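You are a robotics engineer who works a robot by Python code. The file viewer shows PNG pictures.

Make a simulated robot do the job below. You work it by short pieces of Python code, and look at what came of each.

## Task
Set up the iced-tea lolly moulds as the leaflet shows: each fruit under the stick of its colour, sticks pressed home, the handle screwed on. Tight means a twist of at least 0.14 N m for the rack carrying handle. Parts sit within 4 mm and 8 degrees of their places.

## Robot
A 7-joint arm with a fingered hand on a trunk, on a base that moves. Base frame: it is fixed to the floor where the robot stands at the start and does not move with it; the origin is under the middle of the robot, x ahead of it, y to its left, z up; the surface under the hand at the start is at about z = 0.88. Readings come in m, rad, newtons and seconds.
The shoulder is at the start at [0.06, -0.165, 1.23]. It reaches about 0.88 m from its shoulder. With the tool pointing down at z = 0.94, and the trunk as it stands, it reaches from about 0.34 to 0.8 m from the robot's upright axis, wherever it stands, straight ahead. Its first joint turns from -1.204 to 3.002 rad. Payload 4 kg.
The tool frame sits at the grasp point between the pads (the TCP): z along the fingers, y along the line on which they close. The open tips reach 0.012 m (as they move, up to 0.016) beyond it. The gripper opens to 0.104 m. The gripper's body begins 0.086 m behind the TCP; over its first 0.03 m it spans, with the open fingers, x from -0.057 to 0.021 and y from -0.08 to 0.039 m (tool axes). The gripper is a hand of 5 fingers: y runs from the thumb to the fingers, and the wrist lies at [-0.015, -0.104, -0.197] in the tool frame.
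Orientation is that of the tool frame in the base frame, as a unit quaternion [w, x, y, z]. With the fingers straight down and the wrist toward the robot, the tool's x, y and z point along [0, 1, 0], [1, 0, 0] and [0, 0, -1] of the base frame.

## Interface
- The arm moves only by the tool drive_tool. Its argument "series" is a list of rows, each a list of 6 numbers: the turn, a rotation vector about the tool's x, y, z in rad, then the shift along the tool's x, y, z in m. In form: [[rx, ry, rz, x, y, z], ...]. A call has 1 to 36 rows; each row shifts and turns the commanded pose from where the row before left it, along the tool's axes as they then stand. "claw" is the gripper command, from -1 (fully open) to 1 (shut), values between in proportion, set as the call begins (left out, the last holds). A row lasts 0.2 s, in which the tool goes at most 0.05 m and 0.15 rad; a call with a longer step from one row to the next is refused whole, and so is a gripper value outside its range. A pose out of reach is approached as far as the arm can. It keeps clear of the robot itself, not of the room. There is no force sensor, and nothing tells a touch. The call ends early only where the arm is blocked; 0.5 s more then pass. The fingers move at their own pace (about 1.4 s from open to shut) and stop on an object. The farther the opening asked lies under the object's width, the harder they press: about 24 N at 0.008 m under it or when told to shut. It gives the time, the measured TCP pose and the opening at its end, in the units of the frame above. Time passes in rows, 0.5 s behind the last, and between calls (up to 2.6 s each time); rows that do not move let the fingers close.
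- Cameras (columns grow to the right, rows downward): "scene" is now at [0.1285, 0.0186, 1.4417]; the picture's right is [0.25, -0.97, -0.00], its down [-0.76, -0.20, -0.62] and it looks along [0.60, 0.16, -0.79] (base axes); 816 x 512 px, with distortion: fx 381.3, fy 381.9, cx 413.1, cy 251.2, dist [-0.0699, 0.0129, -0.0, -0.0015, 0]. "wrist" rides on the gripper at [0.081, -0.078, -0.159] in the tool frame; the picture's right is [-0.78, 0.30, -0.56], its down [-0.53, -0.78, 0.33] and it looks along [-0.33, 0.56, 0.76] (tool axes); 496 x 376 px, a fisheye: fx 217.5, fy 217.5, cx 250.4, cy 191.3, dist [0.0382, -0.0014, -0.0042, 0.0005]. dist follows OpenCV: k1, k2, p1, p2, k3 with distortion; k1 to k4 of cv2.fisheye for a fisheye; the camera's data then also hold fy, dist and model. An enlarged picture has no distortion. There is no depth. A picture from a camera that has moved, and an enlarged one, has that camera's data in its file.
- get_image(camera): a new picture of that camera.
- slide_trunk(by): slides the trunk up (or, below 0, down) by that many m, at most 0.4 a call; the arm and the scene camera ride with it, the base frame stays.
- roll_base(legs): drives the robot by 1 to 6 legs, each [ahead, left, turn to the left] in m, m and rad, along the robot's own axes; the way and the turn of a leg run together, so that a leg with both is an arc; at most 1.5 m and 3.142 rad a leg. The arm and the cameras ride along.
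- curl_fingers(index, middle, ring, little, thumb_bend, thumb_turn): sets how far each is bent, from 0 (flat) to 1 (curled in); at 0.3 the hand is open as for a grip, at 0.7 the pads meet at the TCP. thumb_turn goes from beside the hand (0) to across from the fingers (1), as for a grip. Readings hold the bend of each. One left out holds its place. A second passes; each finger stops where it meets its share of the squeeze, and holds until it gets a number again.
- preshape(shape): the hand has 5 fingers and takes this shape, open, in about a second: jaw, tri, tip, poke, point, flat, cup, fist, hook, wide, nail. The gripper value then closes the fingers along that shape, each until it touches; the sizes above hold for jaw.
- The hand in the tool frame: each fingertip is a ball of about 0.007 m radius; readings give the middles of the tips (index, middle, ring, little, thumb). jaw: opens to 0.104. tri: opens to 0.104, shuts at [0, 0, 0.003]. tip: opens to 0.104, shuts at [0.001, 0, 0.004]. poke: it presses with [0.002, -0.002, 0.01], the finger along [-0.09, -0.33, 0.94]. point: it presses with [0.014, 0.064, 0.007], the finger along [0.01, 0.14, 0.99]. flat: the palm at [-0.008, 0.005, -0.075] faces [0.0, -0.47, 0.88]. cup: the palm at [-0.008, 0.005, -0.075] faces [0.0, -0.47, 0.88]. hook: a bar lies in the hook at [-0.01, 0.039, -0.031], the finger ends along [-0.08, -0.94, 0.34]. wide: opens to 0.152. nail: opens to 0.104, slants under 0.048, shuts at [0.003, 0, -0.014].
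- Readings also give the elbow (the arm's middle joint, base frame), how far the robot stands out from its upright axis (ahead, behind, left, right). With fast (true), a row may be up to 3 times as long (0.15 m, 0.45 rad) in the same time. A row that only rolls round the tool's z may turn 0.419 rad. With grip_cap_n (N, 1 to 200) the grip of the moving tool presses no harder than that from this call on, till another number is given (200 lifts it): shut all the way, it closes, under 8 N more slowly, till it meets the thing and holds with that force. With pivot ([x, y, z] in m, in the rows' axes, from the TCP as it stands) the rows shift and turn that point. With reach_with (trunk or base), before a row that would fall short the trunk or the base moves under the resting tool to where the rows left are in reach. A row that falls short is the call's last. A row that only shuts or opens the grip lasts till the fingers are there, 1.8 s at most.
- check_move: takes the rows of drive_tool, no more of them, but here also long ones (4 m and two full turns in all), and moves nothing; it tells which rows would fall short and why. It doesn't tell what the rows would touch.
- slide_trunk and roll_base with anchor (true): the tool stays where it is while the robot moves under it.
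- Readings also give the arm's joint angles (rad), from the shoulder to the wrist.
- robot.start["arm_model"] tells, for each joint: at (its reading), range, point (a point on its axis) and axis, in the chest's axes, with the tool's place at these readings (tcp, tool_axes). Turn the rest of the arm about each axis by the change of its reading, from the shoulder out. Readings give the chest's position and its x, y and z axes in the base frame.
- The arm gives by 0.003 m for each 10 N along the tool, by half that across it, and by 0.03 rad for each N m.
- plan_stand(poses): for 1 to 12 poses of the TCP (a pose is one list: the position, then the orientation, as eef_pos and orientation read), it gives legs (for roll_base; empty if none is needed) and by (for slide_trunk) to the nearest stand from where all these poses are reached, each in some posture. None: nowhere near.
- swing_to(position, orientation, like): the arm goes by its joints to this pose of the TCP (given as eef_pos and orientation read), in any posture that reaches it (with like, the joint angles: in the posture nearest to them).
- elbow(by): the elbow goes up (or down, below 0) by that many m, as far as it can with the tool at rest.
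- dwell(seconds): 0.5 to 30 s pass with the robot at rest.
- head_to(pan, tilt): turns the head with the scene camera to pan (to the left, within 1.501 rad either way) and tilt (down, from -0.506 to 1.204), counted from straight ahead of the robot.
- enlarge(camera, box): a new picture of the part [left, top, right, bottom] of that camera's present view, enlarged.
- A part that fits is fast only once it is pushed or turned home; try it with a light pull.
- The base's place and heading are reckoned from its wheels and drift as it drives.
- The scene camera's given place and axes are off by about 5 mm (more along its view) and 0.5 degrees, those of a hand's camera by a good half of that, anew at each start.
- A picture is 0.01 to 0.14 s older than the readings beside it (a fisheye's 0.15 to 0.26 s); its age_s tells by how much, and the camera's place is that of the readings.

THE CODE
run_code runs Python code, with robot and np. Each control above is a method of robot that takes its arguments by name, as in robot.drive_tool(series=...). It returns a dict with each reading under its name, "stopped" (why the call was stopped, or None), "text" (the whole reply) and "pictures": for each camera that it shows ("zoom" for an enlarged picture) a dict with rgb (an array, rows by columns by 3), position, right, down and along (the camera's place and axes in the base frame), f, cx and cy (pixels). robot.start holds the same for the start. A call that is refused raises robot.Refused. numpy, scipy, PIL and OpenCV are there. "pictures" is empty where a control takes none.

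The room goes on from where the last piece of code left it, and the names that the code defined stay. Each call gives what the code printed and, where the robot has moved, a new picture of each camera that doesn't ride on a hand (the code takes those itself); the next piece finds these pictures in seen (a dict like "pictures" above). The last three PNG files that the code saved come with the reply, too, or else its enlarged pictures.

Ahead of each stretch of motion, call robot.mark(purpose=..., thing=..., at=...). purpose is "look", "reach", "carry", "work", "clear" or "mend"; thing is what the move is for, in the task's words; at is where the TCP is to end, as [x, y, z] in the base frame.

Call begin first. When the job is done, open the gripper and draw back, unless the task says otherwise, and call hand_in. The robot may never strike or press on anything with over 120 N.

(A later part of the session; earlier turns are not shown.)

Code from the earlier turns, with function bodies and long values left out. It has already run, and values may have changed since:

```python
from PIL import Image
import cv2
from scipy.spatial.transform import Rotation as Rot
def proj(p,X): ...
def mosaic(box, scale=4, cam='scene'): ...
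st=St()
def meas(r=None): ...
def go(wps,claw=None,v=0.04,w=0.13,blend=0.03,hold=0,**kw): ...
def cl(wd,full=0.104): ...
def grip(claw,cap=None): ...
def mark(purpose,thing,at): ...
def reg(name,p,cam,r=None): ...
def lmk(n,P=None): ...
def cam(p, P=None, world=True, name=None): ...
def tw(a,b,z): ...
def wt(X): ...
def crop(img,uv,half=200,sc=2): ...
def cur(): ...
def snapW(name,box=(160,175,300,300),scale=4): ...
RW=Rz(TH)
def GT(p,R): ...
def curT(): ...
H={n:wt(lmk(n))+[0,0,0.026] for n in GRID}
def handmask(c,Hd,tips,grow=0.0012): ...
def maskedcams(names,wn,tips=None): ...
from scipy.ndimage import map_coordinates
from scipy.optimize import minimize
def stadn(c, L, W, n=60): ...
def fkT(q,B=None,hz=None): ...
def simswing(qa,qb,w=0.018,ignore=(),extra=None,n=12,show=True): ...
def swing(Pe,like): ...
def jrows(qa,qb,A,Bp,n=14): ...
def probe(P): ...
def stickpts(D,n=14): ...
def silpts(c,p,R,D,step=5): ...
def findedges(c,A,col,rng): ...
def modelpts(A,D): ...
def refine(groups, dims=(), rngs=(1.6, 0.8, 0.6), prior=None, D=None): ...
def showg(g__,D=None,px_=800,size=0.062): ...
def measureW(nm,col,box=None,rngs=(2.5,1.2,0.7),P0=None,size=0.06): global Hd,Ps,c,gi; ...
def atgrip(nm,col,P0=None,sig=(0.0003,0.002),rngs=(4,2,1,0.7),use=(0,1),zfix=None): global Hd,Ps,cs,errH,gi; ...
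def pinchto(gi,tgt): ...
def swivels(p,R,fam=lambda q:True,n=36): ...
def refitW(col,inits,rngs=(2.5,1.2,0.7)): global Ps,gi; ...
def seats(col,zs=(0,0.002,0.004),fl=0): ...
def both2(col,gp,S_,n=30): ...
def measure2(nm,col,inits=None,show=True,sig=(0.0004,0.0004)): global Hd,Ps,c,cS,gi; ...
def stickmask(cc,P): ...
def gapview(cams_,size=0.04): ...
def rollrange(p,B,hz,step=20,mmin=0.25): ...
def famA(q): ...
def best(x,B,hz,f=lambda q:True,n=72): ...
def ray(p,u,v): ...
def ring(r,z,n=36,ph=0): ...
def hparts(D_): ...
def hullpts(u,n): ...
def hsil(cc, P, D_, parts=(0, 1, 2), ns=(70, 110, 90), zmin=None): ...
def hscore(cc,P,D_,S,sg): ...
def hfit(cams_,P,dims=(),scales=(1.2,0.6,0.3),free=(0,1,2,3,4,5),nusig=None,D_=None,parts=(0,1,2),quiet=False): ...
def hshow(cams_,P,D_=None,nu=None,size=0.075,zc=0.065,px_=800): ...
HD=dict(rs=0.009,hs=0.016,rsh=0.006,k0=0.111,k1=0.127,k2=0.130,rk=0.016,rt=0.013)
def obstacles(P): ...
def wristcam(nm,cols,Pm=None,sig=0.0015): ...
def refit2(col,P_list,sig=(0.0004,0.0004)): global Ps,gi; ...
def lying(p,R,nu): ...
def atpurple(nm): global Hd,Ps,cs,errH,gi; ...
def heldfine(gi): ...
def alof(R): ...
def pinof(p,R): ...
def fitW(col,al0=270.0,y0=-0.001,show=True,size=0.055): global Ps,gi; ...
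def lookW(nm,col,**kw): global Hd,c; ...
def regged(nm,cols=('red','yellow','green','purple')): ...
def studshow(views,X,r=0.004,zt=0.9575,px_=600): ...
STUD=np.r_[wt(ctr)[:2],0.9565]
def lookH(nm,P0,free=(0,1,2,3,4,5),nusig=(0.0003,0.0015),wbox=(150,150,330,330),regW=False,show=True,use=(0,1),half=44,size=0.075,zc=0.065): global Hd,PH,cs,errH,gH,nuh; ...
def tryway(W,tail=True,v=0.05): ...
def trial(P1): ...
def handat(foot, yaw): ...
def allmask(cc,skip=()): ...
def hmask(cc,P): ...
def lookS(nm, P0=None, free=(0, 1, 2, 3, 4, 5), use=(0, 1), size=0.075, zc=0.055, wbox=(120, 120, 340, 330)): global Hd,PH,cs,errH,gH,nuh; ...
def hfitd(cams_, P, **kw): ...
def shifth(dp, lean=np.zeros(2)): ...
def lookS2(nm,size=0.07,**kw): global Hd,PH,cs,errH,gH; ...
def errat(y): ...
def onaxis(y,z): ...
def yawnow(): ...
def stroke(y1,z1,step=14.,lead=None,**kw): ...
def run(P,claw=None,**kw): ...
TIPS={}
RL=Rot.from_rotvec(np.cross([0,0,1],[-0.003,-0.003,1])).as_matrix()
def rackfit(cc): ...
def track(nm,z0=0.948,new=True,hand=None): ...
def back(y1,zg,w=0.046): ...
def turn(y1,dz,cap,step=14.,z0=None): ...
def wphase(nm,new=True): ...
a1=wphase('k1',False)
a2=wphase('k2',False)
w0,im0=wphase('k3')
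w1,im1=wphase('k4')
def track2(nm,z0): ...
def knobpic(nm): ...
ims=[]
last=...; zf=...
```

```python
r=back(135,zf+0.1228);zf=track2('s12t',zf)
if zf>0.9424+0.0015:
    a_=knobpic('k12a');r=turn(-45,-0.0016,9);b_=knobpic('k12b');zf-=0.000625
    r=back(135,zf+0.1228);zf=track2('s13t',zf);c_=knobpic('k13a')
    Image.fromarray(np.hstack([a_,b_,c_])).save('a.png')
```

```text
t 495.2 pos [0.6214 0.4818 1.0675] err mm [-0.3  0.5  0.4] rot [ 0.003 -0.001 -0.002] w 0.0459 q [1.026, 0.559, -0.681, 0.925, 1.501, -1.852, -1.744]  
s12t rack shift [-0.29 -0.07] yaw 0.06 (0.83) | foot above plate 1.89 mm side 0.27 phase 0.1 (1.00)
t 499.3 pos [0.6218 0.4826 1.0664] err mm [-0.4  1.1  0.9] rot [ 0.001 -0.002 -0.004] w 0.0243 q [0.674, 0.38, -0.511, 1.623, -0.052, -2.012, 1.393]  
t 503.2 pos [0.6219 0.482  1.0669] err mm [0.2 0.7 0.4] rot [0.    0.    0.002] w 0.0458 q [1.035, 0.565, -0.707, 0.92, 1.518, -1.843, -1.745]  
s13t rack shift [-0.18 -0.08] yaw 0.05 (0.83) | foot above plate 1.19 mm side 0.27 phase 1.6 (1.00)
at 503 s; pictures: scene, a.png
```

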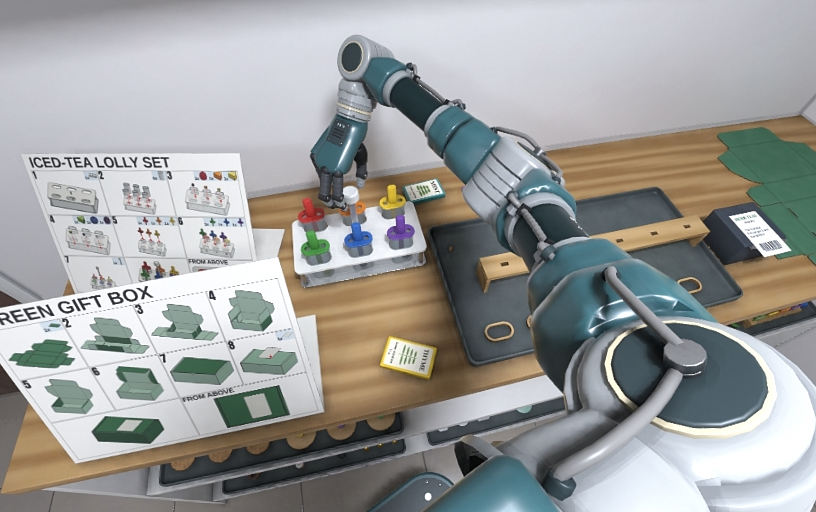

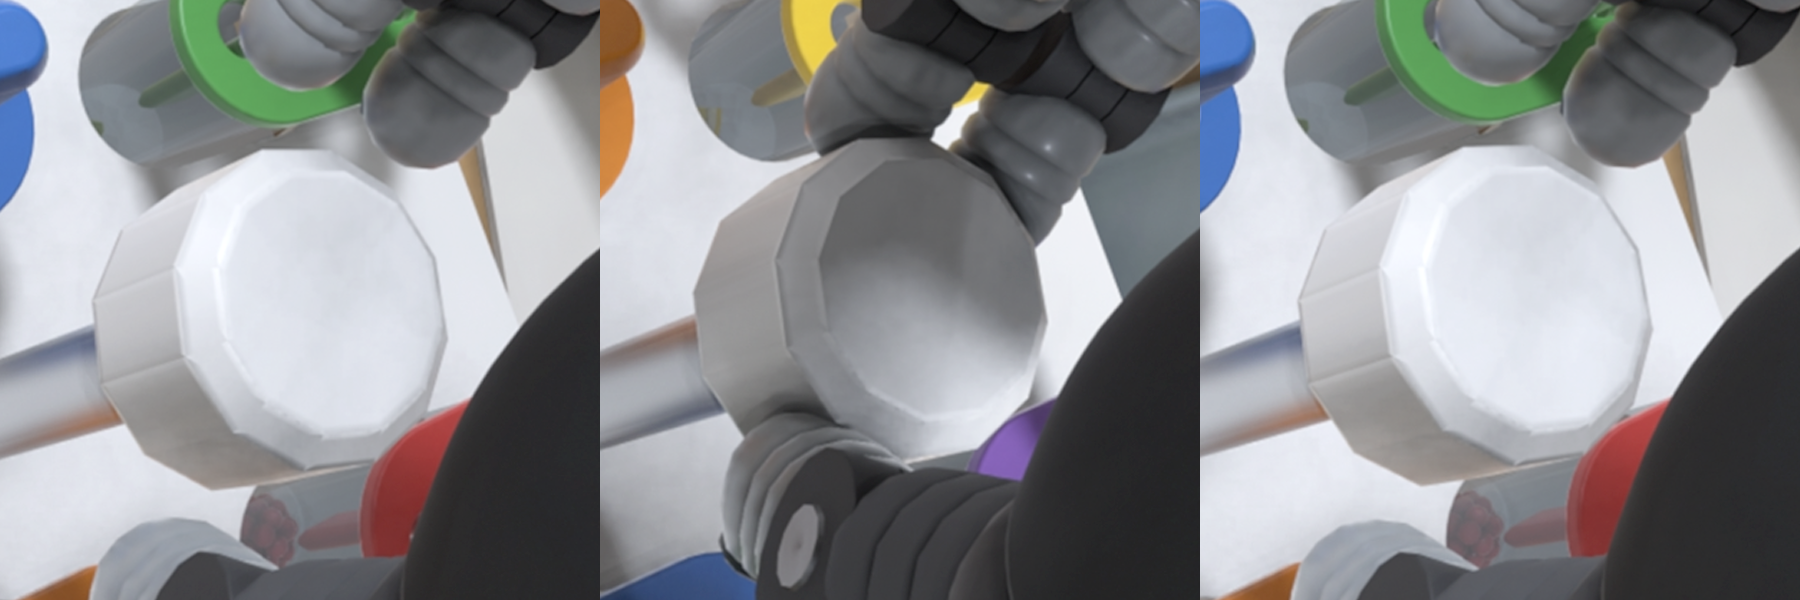

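```python
def rackyaw(nm):
    reg(nm,mosaic([290,190,420,280],6),'scene');cc=cam(nm);P0=(tw(STUD[0],STUD[1],0.943),RW@RL)
    m=handmask(cc,cur(),st.r['fingertips'],grow=0.003)|allmask(cc)|cv2.dilate(hmask(cc,P0),np.ones((15,15),'uint8'))
    P=fkT(np.array(st.r['joint angles']))[2]
    for t in np.linspace(0,1,14):
        X=tw(*(P[3]+(P[5]-P[3])*t));cv2.circle(m,tuple(int(v) for v in proj(cc,X)[0]),int(0.05*cc['f']/((X-cc['position'])@cc['along'])),1,-1)
    cc['mask']=m;sh,yw,sc=rackfit(cc);print(nm,'rack shift',sh.round(2),'yaw %.2f (%.2f)'%(yw,sc));return yw
def step(y1,dz,sp=12.,cap=None):
    z0=curT()[0][2];kw={} if cap is None else dict(claw=1,grip_cap_n=cap);return run(stroke(y1,z0+dz,step=sp),**kw)
r=turn(45,-0.0025,9);ims=[knobpic('k13b')];yw=rackyaw('r1')
for y in (0,-45):
    if abs(yw)>0.6: break
    r=step(y,-0.00016);ims.append(knobpic('k13_%d'%y));yw=rackyaw('r%d'%y)
Image.fromarray(np.hstack(ims)).save('a.png');print(r['fingertips'])
```

```text
t 506.4 pos [0.6217 0.4818 1.0645] err mm [-0.2  0.2  0.5] rot [ 0.008 -0.003 -0.004] w 0.0241 q [0.585, 0.801, -0.489, 1.703, 0.932, -1.203, 0.047]  
r1 rack shift [-0.23  0.03] yaw 0.04 (0.83)
t 507.7 pos [0.6221 0.4817 1.0642] err mm [-0.1  0.1  0.4] rot [ 0.007 -0.001 -0.003] w 0.0239 q [0.583, 0.648, -0.522, 1.81, 0.347, -1.559, 0.885]  
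r0 rack shift [-0.18  0.01] yaw 0.05 (0.72)
t 509.0 pos [0.6216 0.4831 1.0653] err mm [-0.6  1.6  1.7] rot [ 0.003 -0.001 -0.007] w 0.0239 q [0.679, 0.389, -0.527, 1.623, -0.037, -2.014, 1.414]  
r-45 rack shift [-0.14  0.06] yaw 0.04 (0.61)
[[0.0091, 0.0178, 0.0038], [-0.0076, 0.0181, 0.0041], [-0.0254, -0.0041, -0.0669], [-0.0376, -0.005, -0.0715], [0.0012, -0.0211, 0.0026]]
at 509 s; pictures: scene, a.png
```

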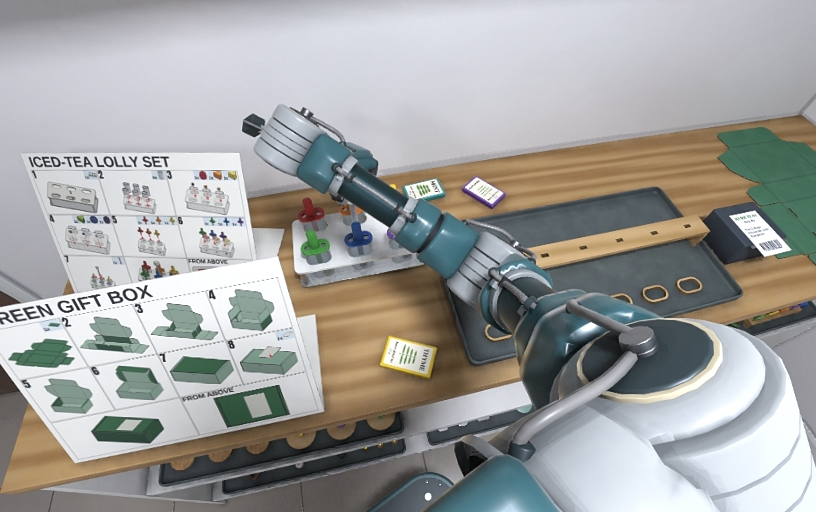

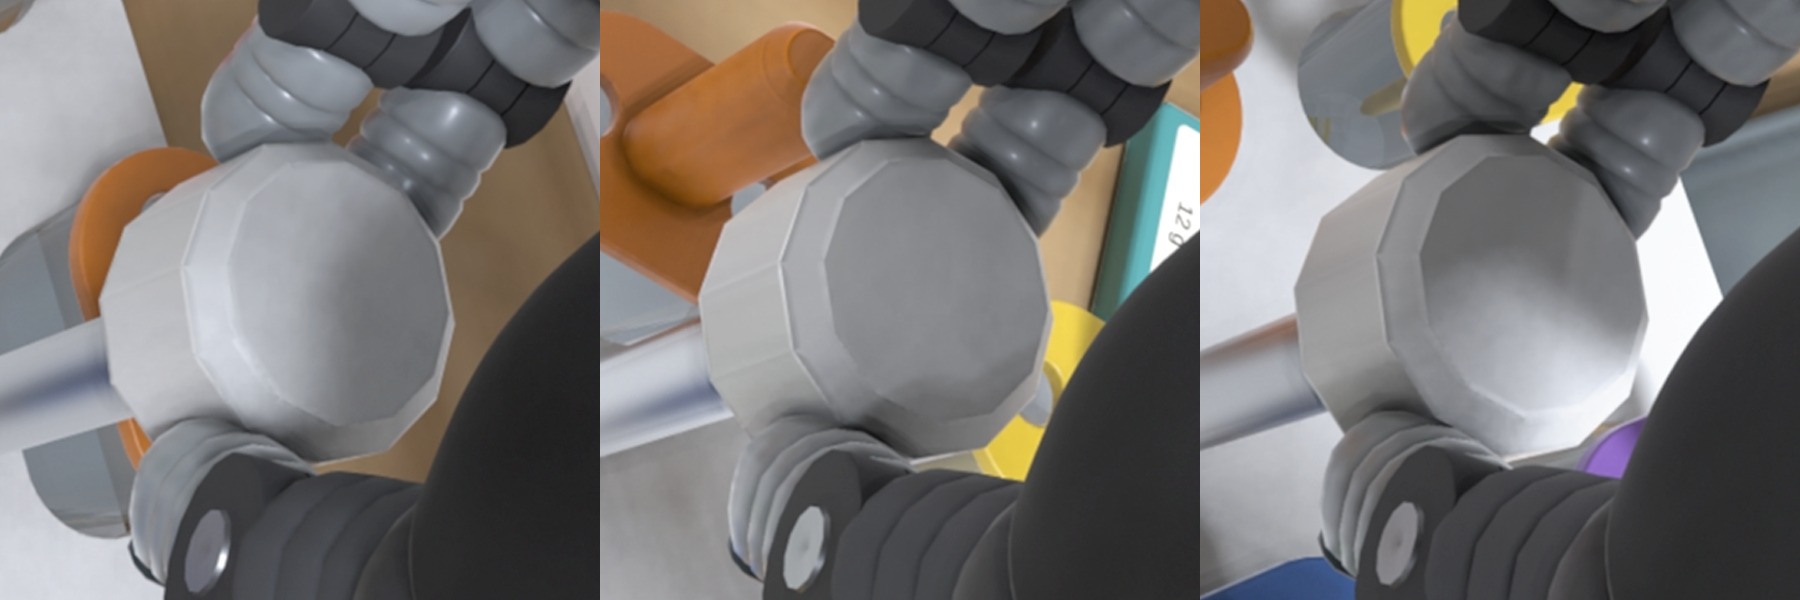

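```python
zf-=0.000625
r=back(135,zf+0.1226);zf=track2('s14t',zf);ims=[knobpic('k14a')]
r=turn(95,-0.003,9,step=10);ims.append(knobpic('k14b'));yw=rackyaw('r14b');print(r['fingertips'])
if abs(yw)<0.6:
    r=step(70,-0.0001,sp=9);ims.append(knobpic('k14c'));yw=rackyaw('r14c');print(r['fingertips'])
Image.fromarray(np.hstack(ims)).save('a.png')
```

```text
t 512.9 pos [0.621  0.4826 1.066 ] err mm [-0.7  1.3  0.4] rot [0.002 0.005 0.004] w 0.046 q [1.042, 0.572, -0.728, 0.918, 1.539, -1.838, -1.744]  
s14t rack shift [-0.28 -0.11] yaw 0.04 (0.83) | foot above plate 0.60 mm side 0.24 phase 0.4 (1.00)
t 515.5 pos [0.6213 0.4831 1.0645] err mm [-0.5  1.6  1.9] rot [ 0.     0.    -0.003] w 0.0234 q [0.801, 0.731, -0.567, 1.312, 1.477, -1.449, -1.033]  
r14b rack shift [-0.21 -0.01] yaw 0.06 (0.84)
[[0.009, 0.0166, 0.0042], [-0.0085, 0.0175, 0.0038], [-0.0253, -0.0052, -0.0643], [-0.0371, -0.006, -0.0703], [-0.0008, -0.0217, 0.004]]
t 516.6 pos [0.6218 0.4833 1.0645] err mm [-0.   1.7  2. ] rot [ 0.002 -0.002 -0.004] w 0.0231 q [0.688, 0.813, -0.55, 1.534, 1.288, -1.229, -0.517]  
r14c rack shift [-0.25  0.19] yaw 0.04 (0.84)
[[0.0107, 0.0166, 0.0038], [-0.0085, 0.0175, 0.0038], [-0.0253, -0.0052, -0.0643], [-0.0371, -0.006, -0.0703], [0.0, -0.0223, 0.0036]]
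at 517 s; pictures: scene, a.png
```

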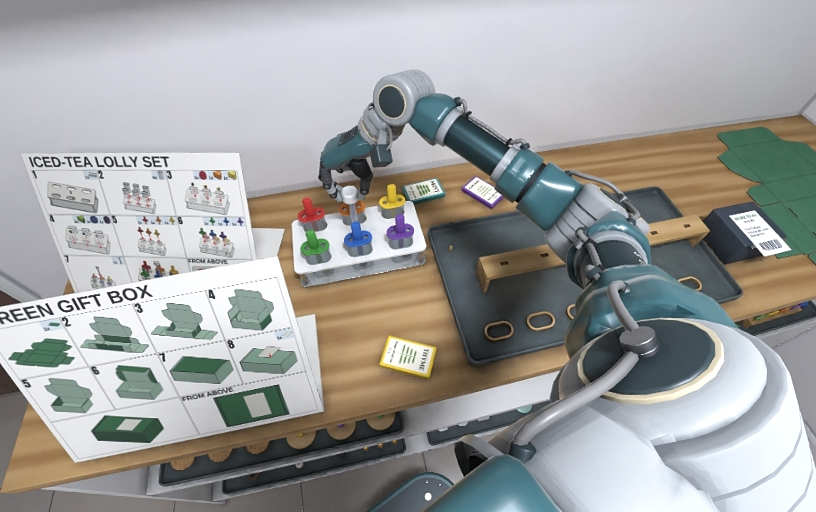

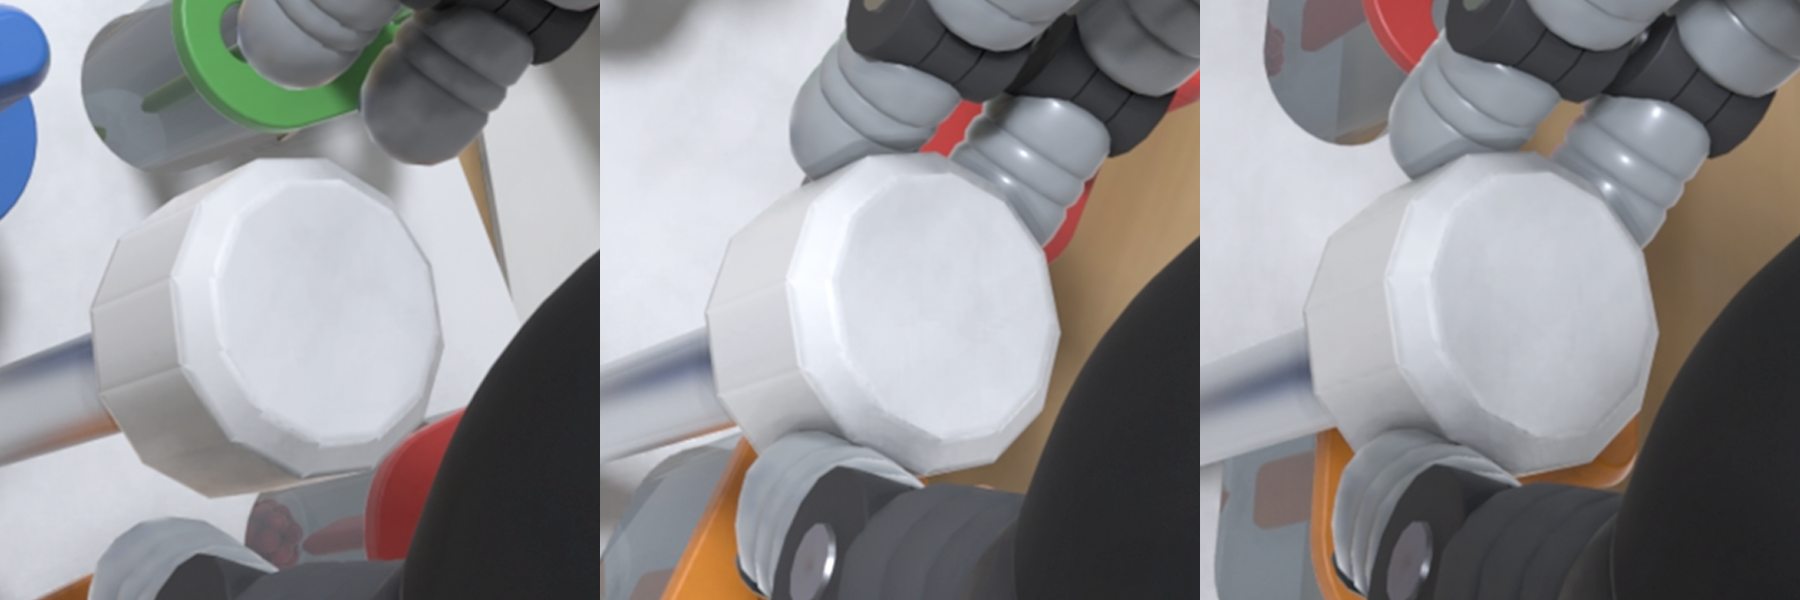

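```python
ims=[ims[-1]]
for y in (48,26):
    r=step(y,-0.0001,sp=9);ims.append(knobpic('k14_%d'%y));yw=rackyaw('r14_%d'%y);print(r['fingertips'][0:2],r['fingertips'][4])
    if abs(yw)>0.6: break
Image.fromarray(np.hstack(ims)).save('a.png')
```

```text
t 517.7 pos [0.6212 0.4828 1.0638] err mm [-0.7  1.2  1.4] rot [ 0.008 -0.001 -0.001] w 0.024 q [0.616, 0.831, -0.536, 1.688, 1.0, -1.173, -0.003]  
r14_48 rack shift [-0.2  -0.06] yaw 0.05 (0.83)
[[0.0087, 0.0169, 0.0039], [-0.0083, 0.0182, 0.0039]] [-0.0004, -0.0203, 0.0037]
t 518.8 pos [0.6213 0.4824 1.0642] err mm [-0.7  0.8  1.9] rot [ 0.01  -0.003  0.001] w 0.0215 q [0.578, 0.785, -0.529, 1.789, 0.677, -1.283, 0.471]  
r14_26 rack shift [-0.26 -0.03] yaw 0.04 (0.80)
[[0.0091, 0.017, 0.0049], [-0.0079, 0.0192, 0.0038]] [-0.0004, -0.0203, 0.0037]
at 519 s; pictures: scene, a.png
```

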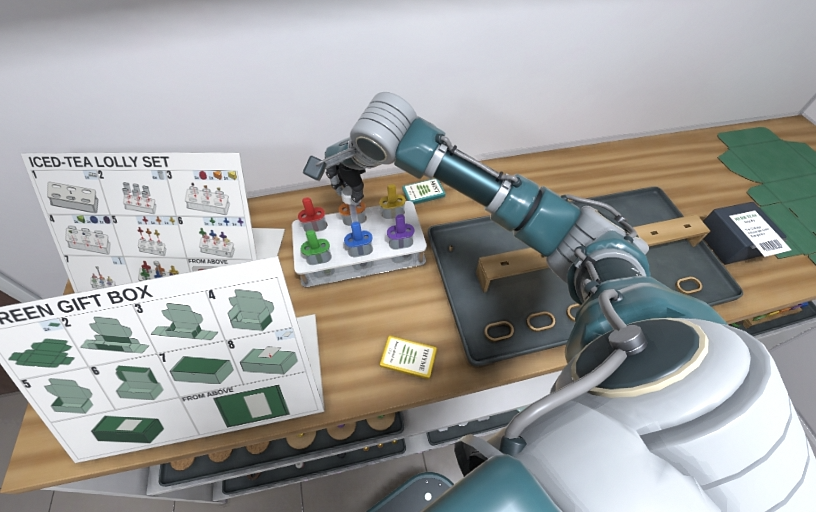

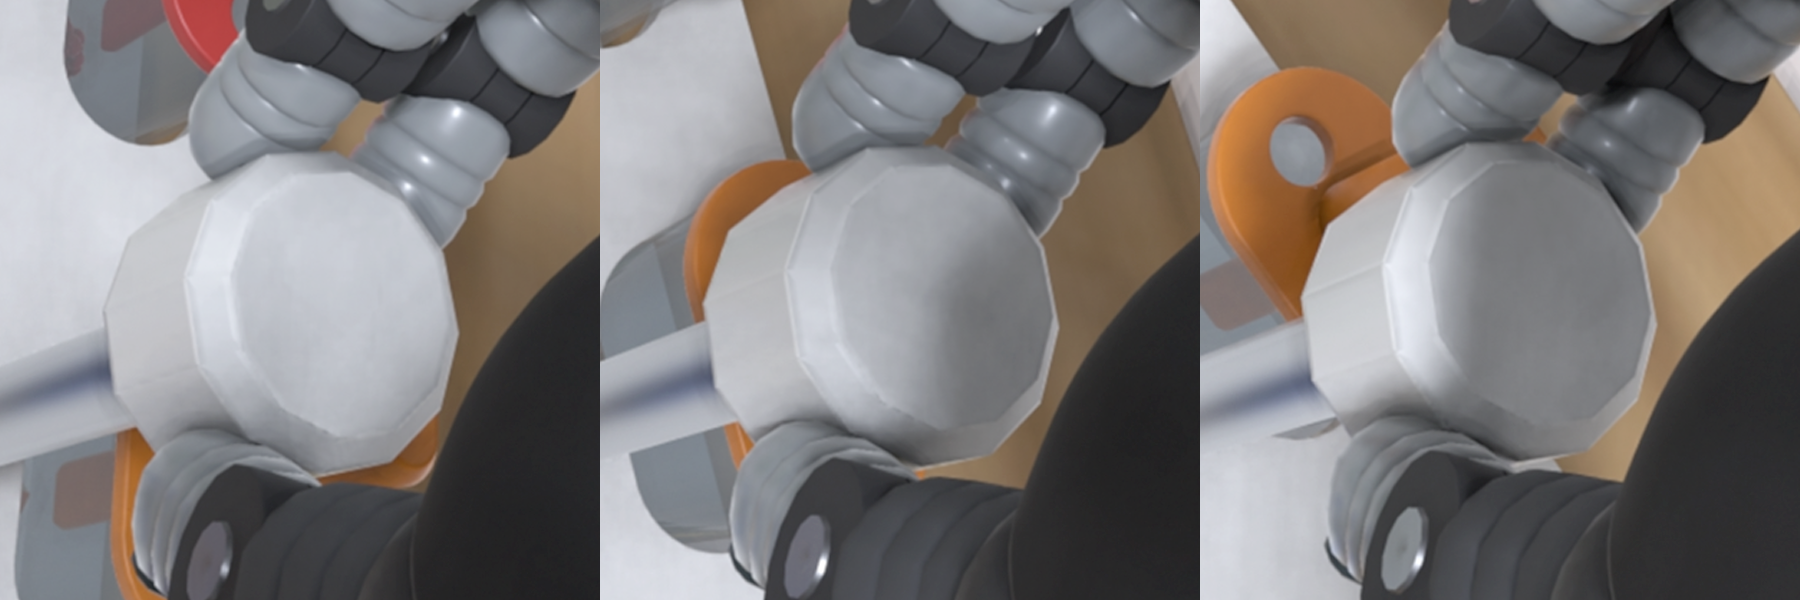

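```python
ims=[ims[-1]]
for y in (4,-18):
    r=step(y,-0.0001,sp=9);ims.append(knobpic('k14_%d'%y));yw=rackyaw('r14_%d'%y);print(r['fingertips'][0:2],r['fingertips'][4])
    if abs(yw)>0.6: break
Image.fromarray(np.hstack(ims)).save('a.png')
```

```text
t 520.0 pos [0.6215 0.4828 1.0641] err mm [-0.7  1.2  1.9] rot [ 0.007 -0.004 -0.003] w 0.0212 q [0.585, 0.682, -0.539, 1.817, 0.4, -1.508, 0.845]  
r14_4 rack shift [-0.21 -0.04] yaw 0.06 (0.74)
[[0.0097, 0.0168, 0.0053], [-0.0079, 0.0192, 0.0038]] [-0.0004, -0.0203, 0.0037]
t 521.2 pos [0.6227 0.4831 1.0656] err mm [0.5 1.5 3.5] rot [ 0.007 -0.002  0.007] w 0.0218 q [0.62, 0.562, -0.553, 1.773, 0.19, -1.744, 1.126]  
r14_-18 rack shift [-0.15  0.04] yaw 0.08 (0.64)
[[0.0108, 0.0165, 0.0049], [-0.0079, 0.0192, 0.0038]] [-0.0018, -0.0203, 0.0033]
at 521 s; pictures: scene, a.png
```

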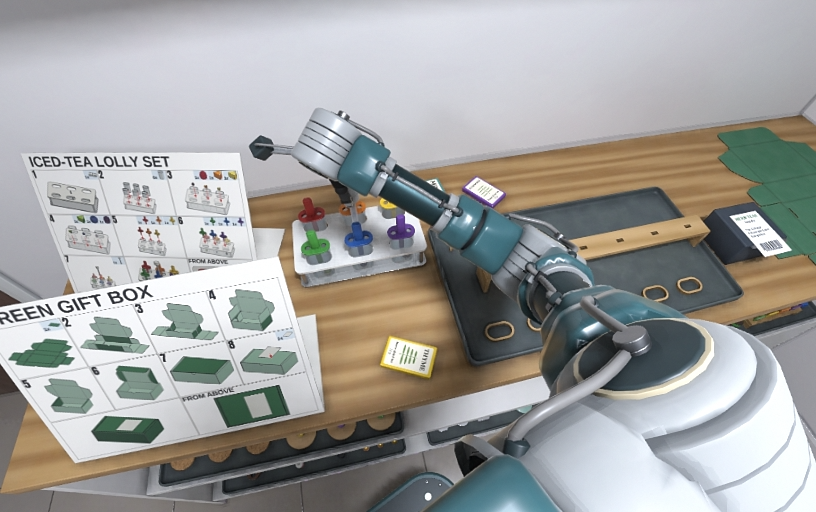

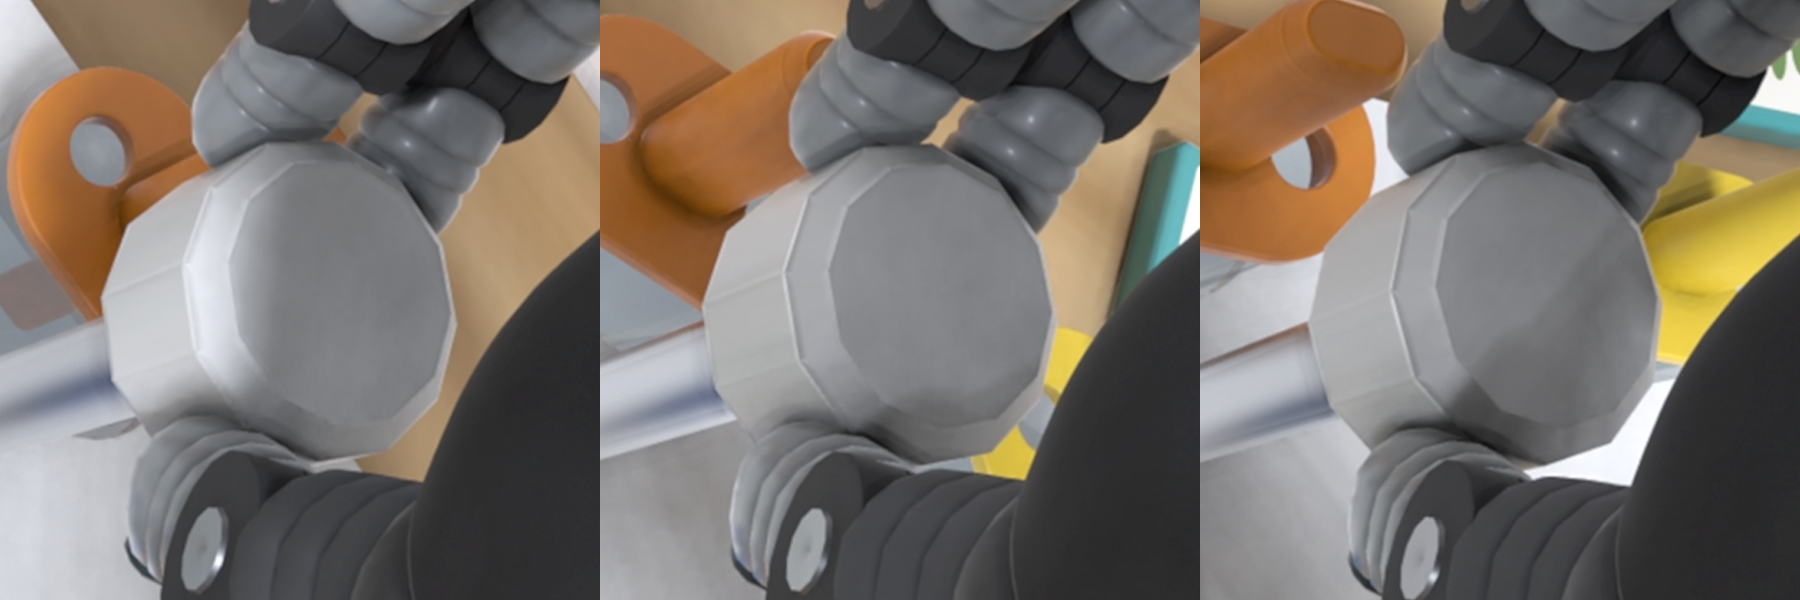

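```python
ims=[ims[-1]];z0=curT()[0][2]
r=run([(st.p.copy(),st.R.copy())]+stroke(-28,z0,step=4),claw=1,grip_cap_n=14)
ims.append(knobpic('k14_f'));yw=rackyaw('r14_f');print(r['fingertips'][0:2],r['fingertips'][4],r['orientation'])
Image.fromarray(np.hstack(ims)).save('a.png')
```

```text
t 522.5 pos [0.6234 0.4827 1.0643] err mm [1.1 1.1 2.2] rot [ 0.003 -0.005  0.006] w 0.0235 q [0.648, 0.511, -0.571, 1.726, 0.117, -1.843, 1.253]  
r14_f rack shift [-0.1   0.01] yaw 0.08 (0.59)
[[0.0106, 0.0159, 0.0035], [-0.0079, 0.0192, 0.0038]] [-0.0004, -0.0208, 0.0018] [0.0, 0.826, 0.564, 0.003]
at 523 s; pictures: scene, a.png
```

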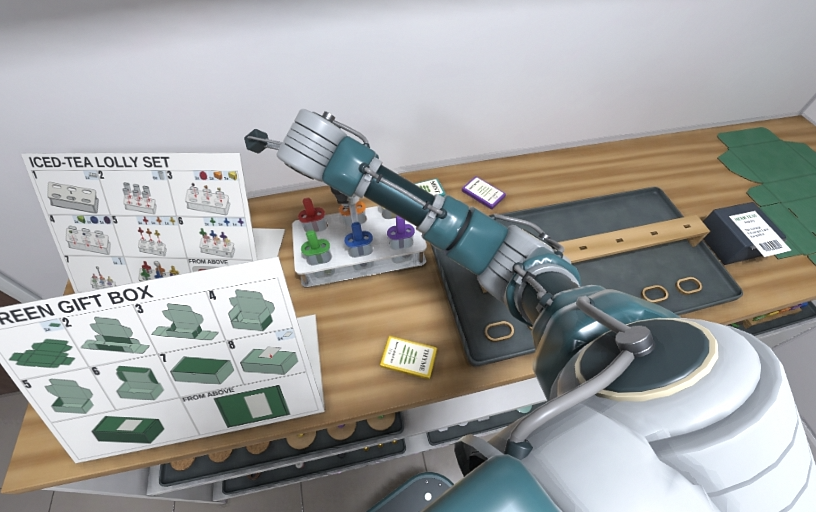

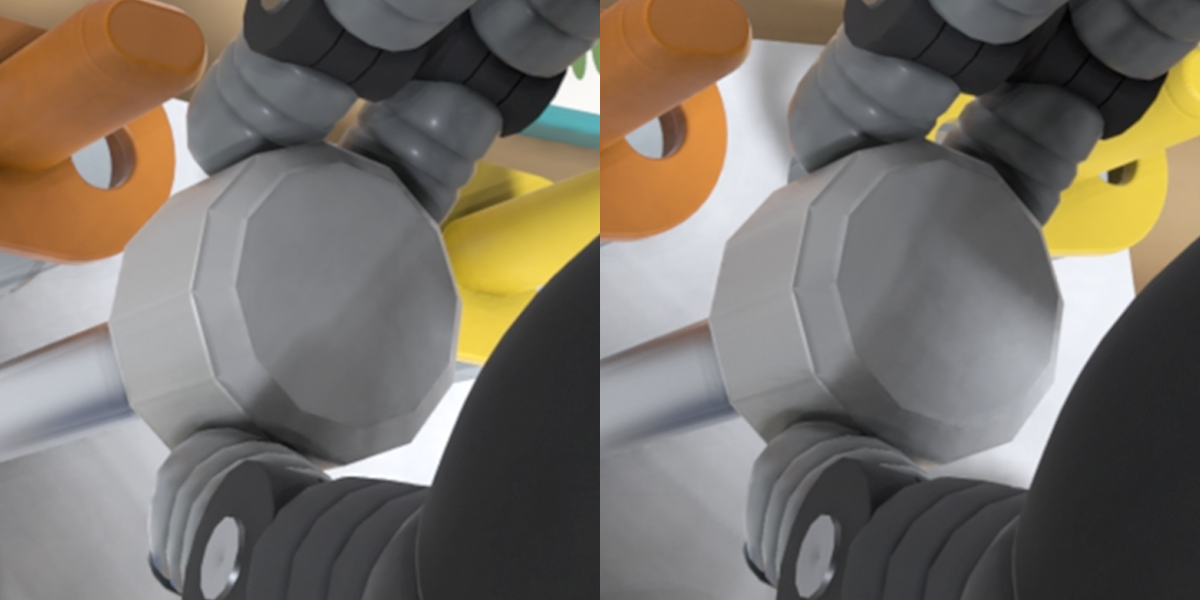

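```python
ims=[ims[-1]]
r=step(-42,0,sp=6);ims.append(knobpic('k14_g'));yw=rackyaw('r14_g');print(r['fingertips'][0:2],r['fingertips'][4])
Image.fromarray(np.hstack(ims)).save('a.png')
```

```text
t 523.8 pos [0.6232 0.4841 1.065 ] err mm [0.9 2.6 2.9] rot [ 0.005 -0.009  0.008] w 0.0216 q [0.681, 0.429, -0.562, 1.649, 0.017, -1.977, 1.407]  
r14_g rack shift [-1.59 -0.18] yaw -0.11 (0.55)
[[0.0077, 0.0114, 0.0026], [-0.0083, 0.0183, 0.0026]] [0.0073, -0.0175, 0.0021]
at 524 s; pictures: scene, a.png
```

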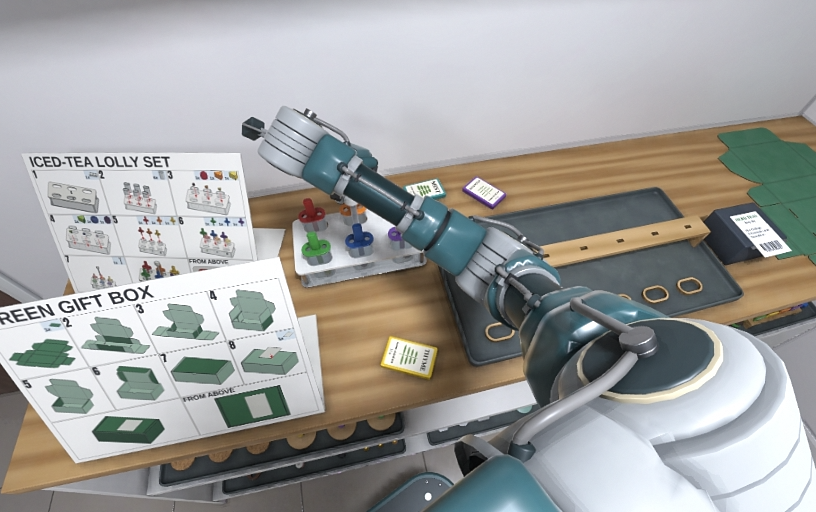

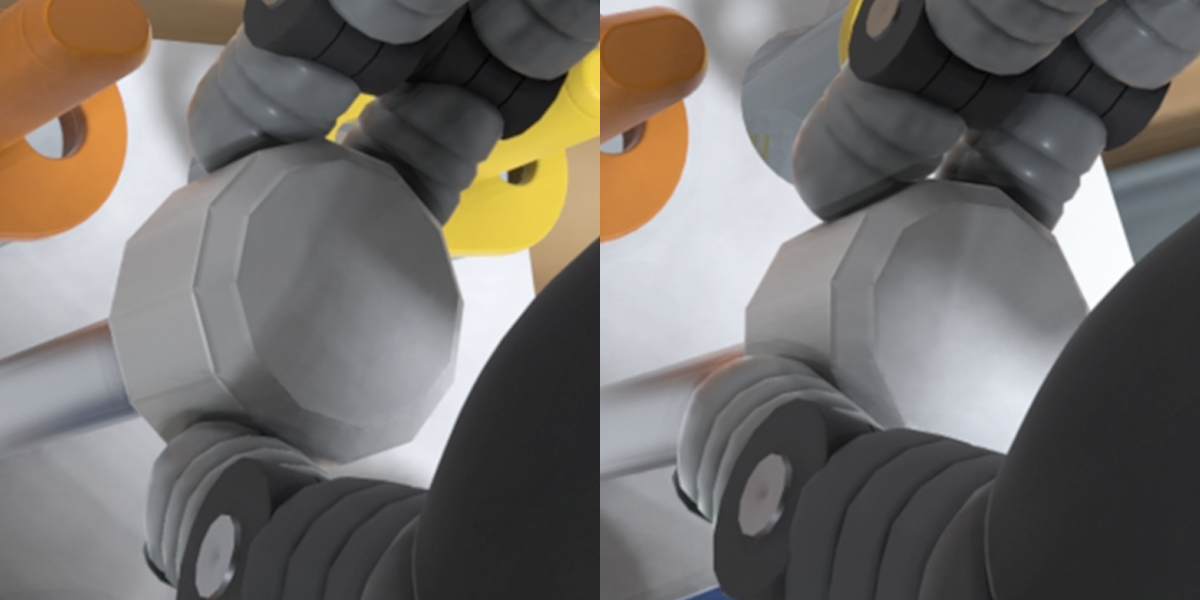

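```python
ims=[]
for nm in ('r14_f','r14_g'):
    cc=cam(nm);im=np.asarray(cc['rgb']).copy()
    for n in H:
        for q_ in proj(cc,stadn(lmk(n),0.0522,0.0299,40)[0]): cv2.circle(im,(int(round(q_[0])),int(round(q_[1]))),1,(255,0,0),-1)
    ims.append(cv2.resize(im,(900,int(900*im.shape[0]/im.shape[1]))))
hh=min(i.shape[0] for i in ims);Image.fromarray(np.hstack([i[:hh] for i in ims])).save('a.png')
snapW('s15w',(120,120,340,330),4);(cw_,),Hd=maskedcams(('s15w',),'s15w')
P_,_,_,_=hfit([cw_],(tw(STUD[0]-0.0015,STUD[1],0.944),RW@Rot.from_rotvec([0,-0.022,0]).as_matrix()),free=(0,1,3,4,5),scales=(1.5,0.8,0.4))
print('knob middle',wt(P_[0]+P_[1][:,2]*0.119)-np.r_[STUD[:2],0.9424+0.119])
Image.fromarray(hshow([cw_],P_,size=0.1)).save('b.png')
```

```text
score 0.797 130 foot [0.6742 0.4114 0.944 ] axis [-0.0217 -0.0109  0.9997] phase deg 28.6 {} 
knob middle [-0.0052 -0.0004  0.0016]
at 524 s; pictures: a.png, b.png
```

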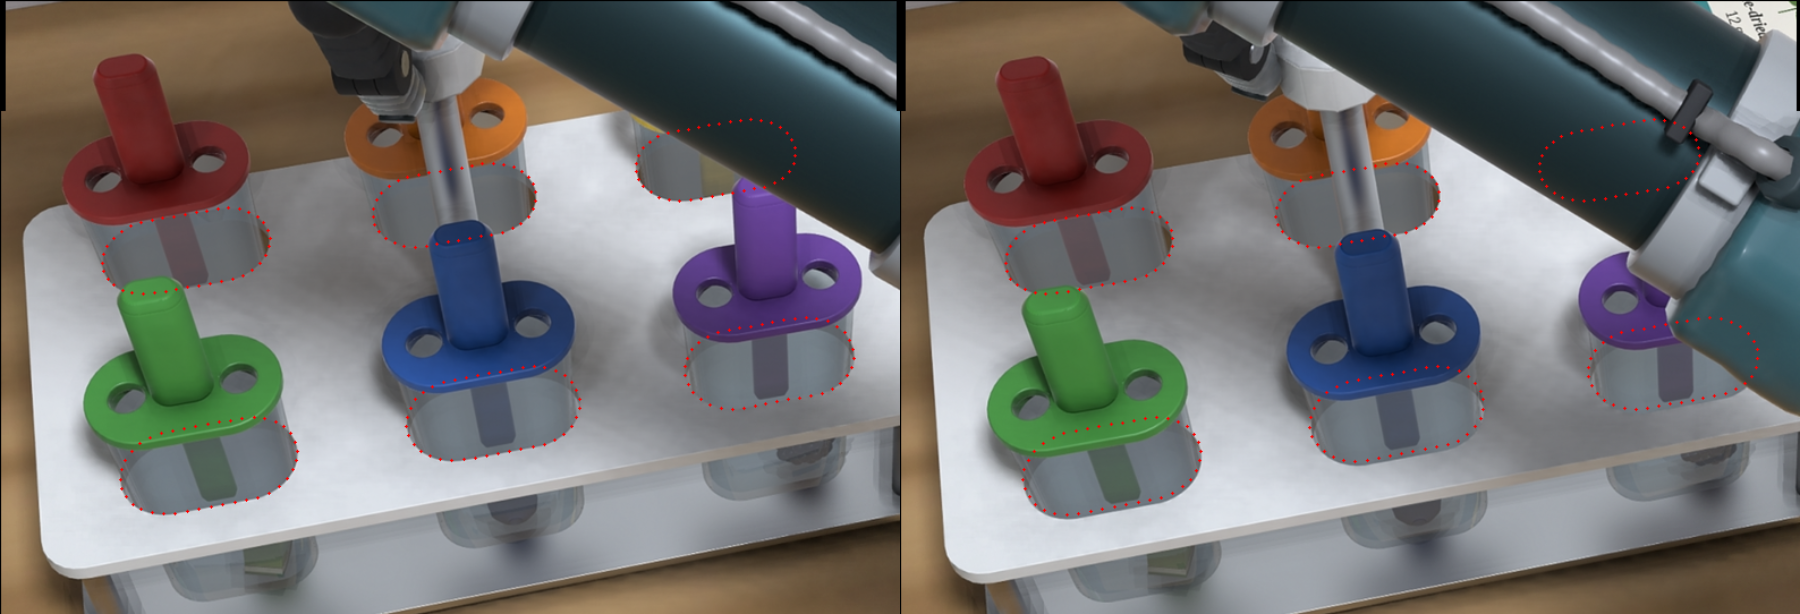

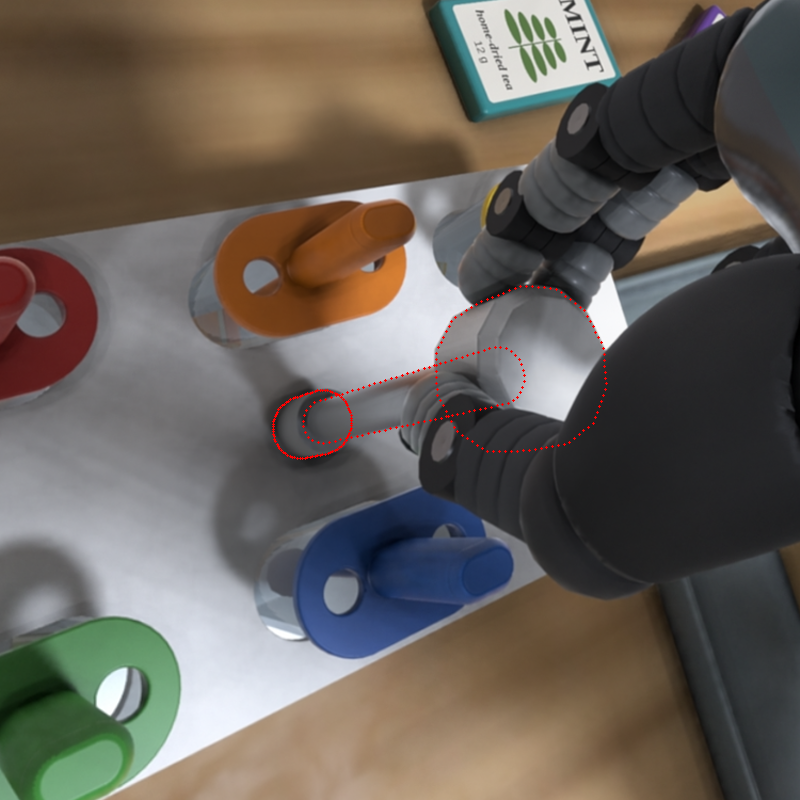

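```python
p0,R0=curT();mark('mend','rack carrying handle',GT(p0+[0.0055,0,0],R0)[0])
r=go([GT(p0+[0.0055,0,0.0005],R0)],v=0.0015);yw=rackyaw('r15')
r=grip(cl(0.048),cap=14);yw=rackyaw('r16')
mark('work','rack carrying handle',onaxis(62,0.9424+0.1226)[0])
z0=curT()[0][2];zg=0.9424+0.1226
P=[onaxis(y,z) for y,z in zip((-37,-22,-3,16,35,52,62),(z0+0.001,zg,zg,zg,zg,zg,zg))]
r=run(P)
cc,PK=track('s16t',0.9424);a_=knobpic('k16a')
Image.fromarray(np.hstack([a_,hshow([cc],PK,size=0.03,zc=0.12,px_=600)])).save('a.png')
```

```text
t 525.1 pos [0.6269 0.4853 1.0634] err mm [-0.8  3.2  0.8] rot [ 0.004 -0.003 -0.001] w 0.0214 q [0.691, 0.424, -0.56, 1.625, 0.019, -1.967, 1.403]  
r15 rack shift [-0.26  0.02] yaw 0.03 (0.64)
t 527.4 pos [0.6285 0.4824 1.0627] err mm [0.8 0.3 0.1] rot [-0.002  0.004 -0.001] w 0.0485 q [0.693, 0.424, -0.56, 1.618, 0.019, -1.97, 1.396]  
bend [0.52, 0.52, 0.95, 0.96, 0.5, 1.0] tips [[0.0092, 0.0312, 0.0043], [-0.009, 0.0312, 0.004], [-0.0254, -0.0074, -0.0547], [-0.0372, -0.008, -0.062], [-0.0006, -0.0317, 0.0029]]
r16 rack shift [-0.18 -0.  ] yaw 0.07 (0.63)
t 529.3 pos [0.622  0.4823 1.0653] err mm [0.2 0.7 0.3] rot [ 0.001 -0.004  0.   ] w 0.0485 q [0.661, 0.836, -0.553, 1.602, 1.199, -1.183, -0.328]  
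s16t rack shift [-0.23 -0.  ] yaw 0.05 (0.84) | foot above plate 0.30 mm side 0.16 phase 27.5 (1.00)
at 529 s; pictures: scene, a.png
```

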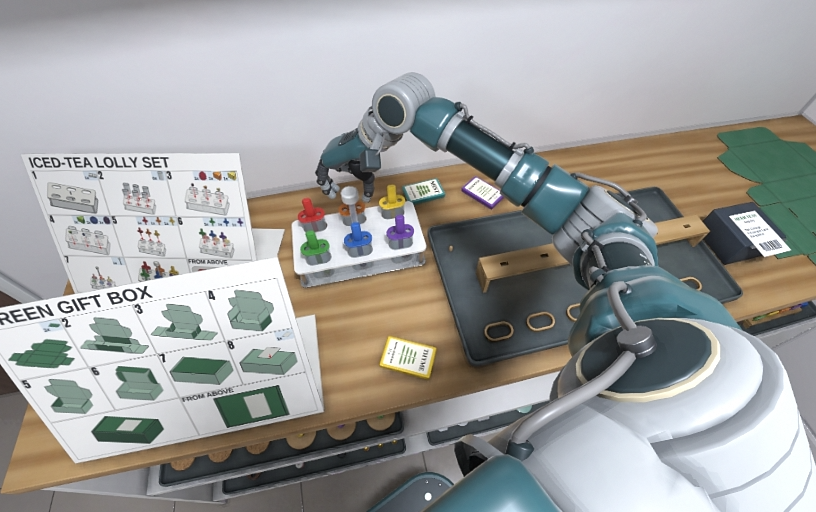

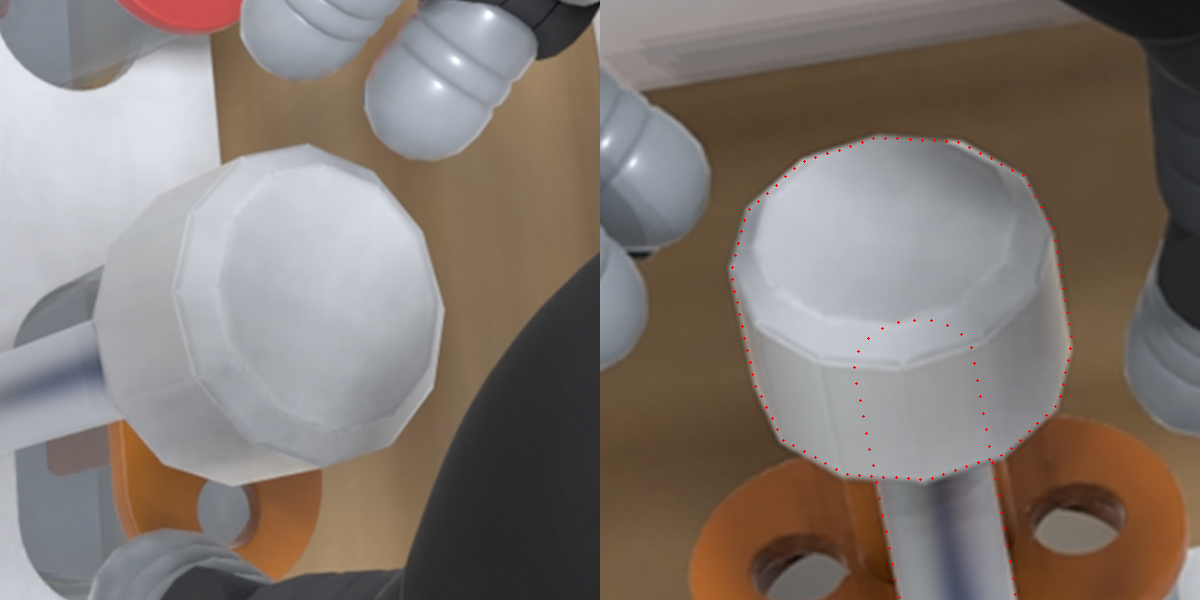

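```python
ims=[a_];z0=curT()[0][2];mark('work','rack carrying handle',onaxis(50,z0-0.001)[0])
r=grip(1,cap=22);ims.append(knobpic('k16b'));e0=Rot.from_matrix(meas()[1]@st.R.T).as_rotvec()[2]
r=run(stroke(53,z0-0.0012,step=3));ims.append(knobpic('k16c'));yw=rackyaw('r17');print(r['fingertips'][0:2],r['fingertips'][4],'give',Rot.from_matrix(meas()[1]@st.R.T).as_rotvec()[2]-e0)
cc2,PK2=track('s17t',0.9424)
Image.fromarray(np.hstack(ims)).save('a.png');Image.fromarray(np.hstack([hshow([cc],PK,size=0.03,zc=0.12,px_=700),hshow([cc2],PK,size=0.03,zc=0.12,px_=700)])).save('b.png')
```

```text
t 530.8 pos [0.622  0.4824 1.065 ] err mm [0.2 0.8 0. ] rot [ 0.004 -0.003 -0.004] w 0.0265 q [0.66, 0.836, -0.553, 1.602, 1.199, -1.183, -0.326]  
bend [0.61, 0.61, 0.97, 0.98, 0.59, 1.0] tips [[0.0082, 0.0182, 0.0033], [-0.0091, 0.0192, 0.0033], [-0.0248, -0.0072, -0.0581], [-0.0368, -0.0082, -0.0639], [0.0003, -0.0209, 0.0031]]
t 531.9 pos [0.6202 0.483  1.0663] err mm [-1.7  1.4  2.5] rot [-0.001  0.004  0.003] w 0.0224 q [0.639, 0.838, -0.552, 1.655, 1.082, -1.173, -0.122]  
r17 rack shift [-0.28 -0.01] yaw 0.02 (0.83)
[[0.0092, 0.0175, 0.003], [-0.0091, 0.0192, 0.0033]] [-0.0027, -0.0197, 0.0032] give 0.00716854132352702
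s17t rack shift [-0.24  0.03] yaw 0.06 (0.83) | foot above plate 0.63 mm side 0.20 phase 27.7 (0.99)
at 532 s; pictures: scene, a.png, b.png
```

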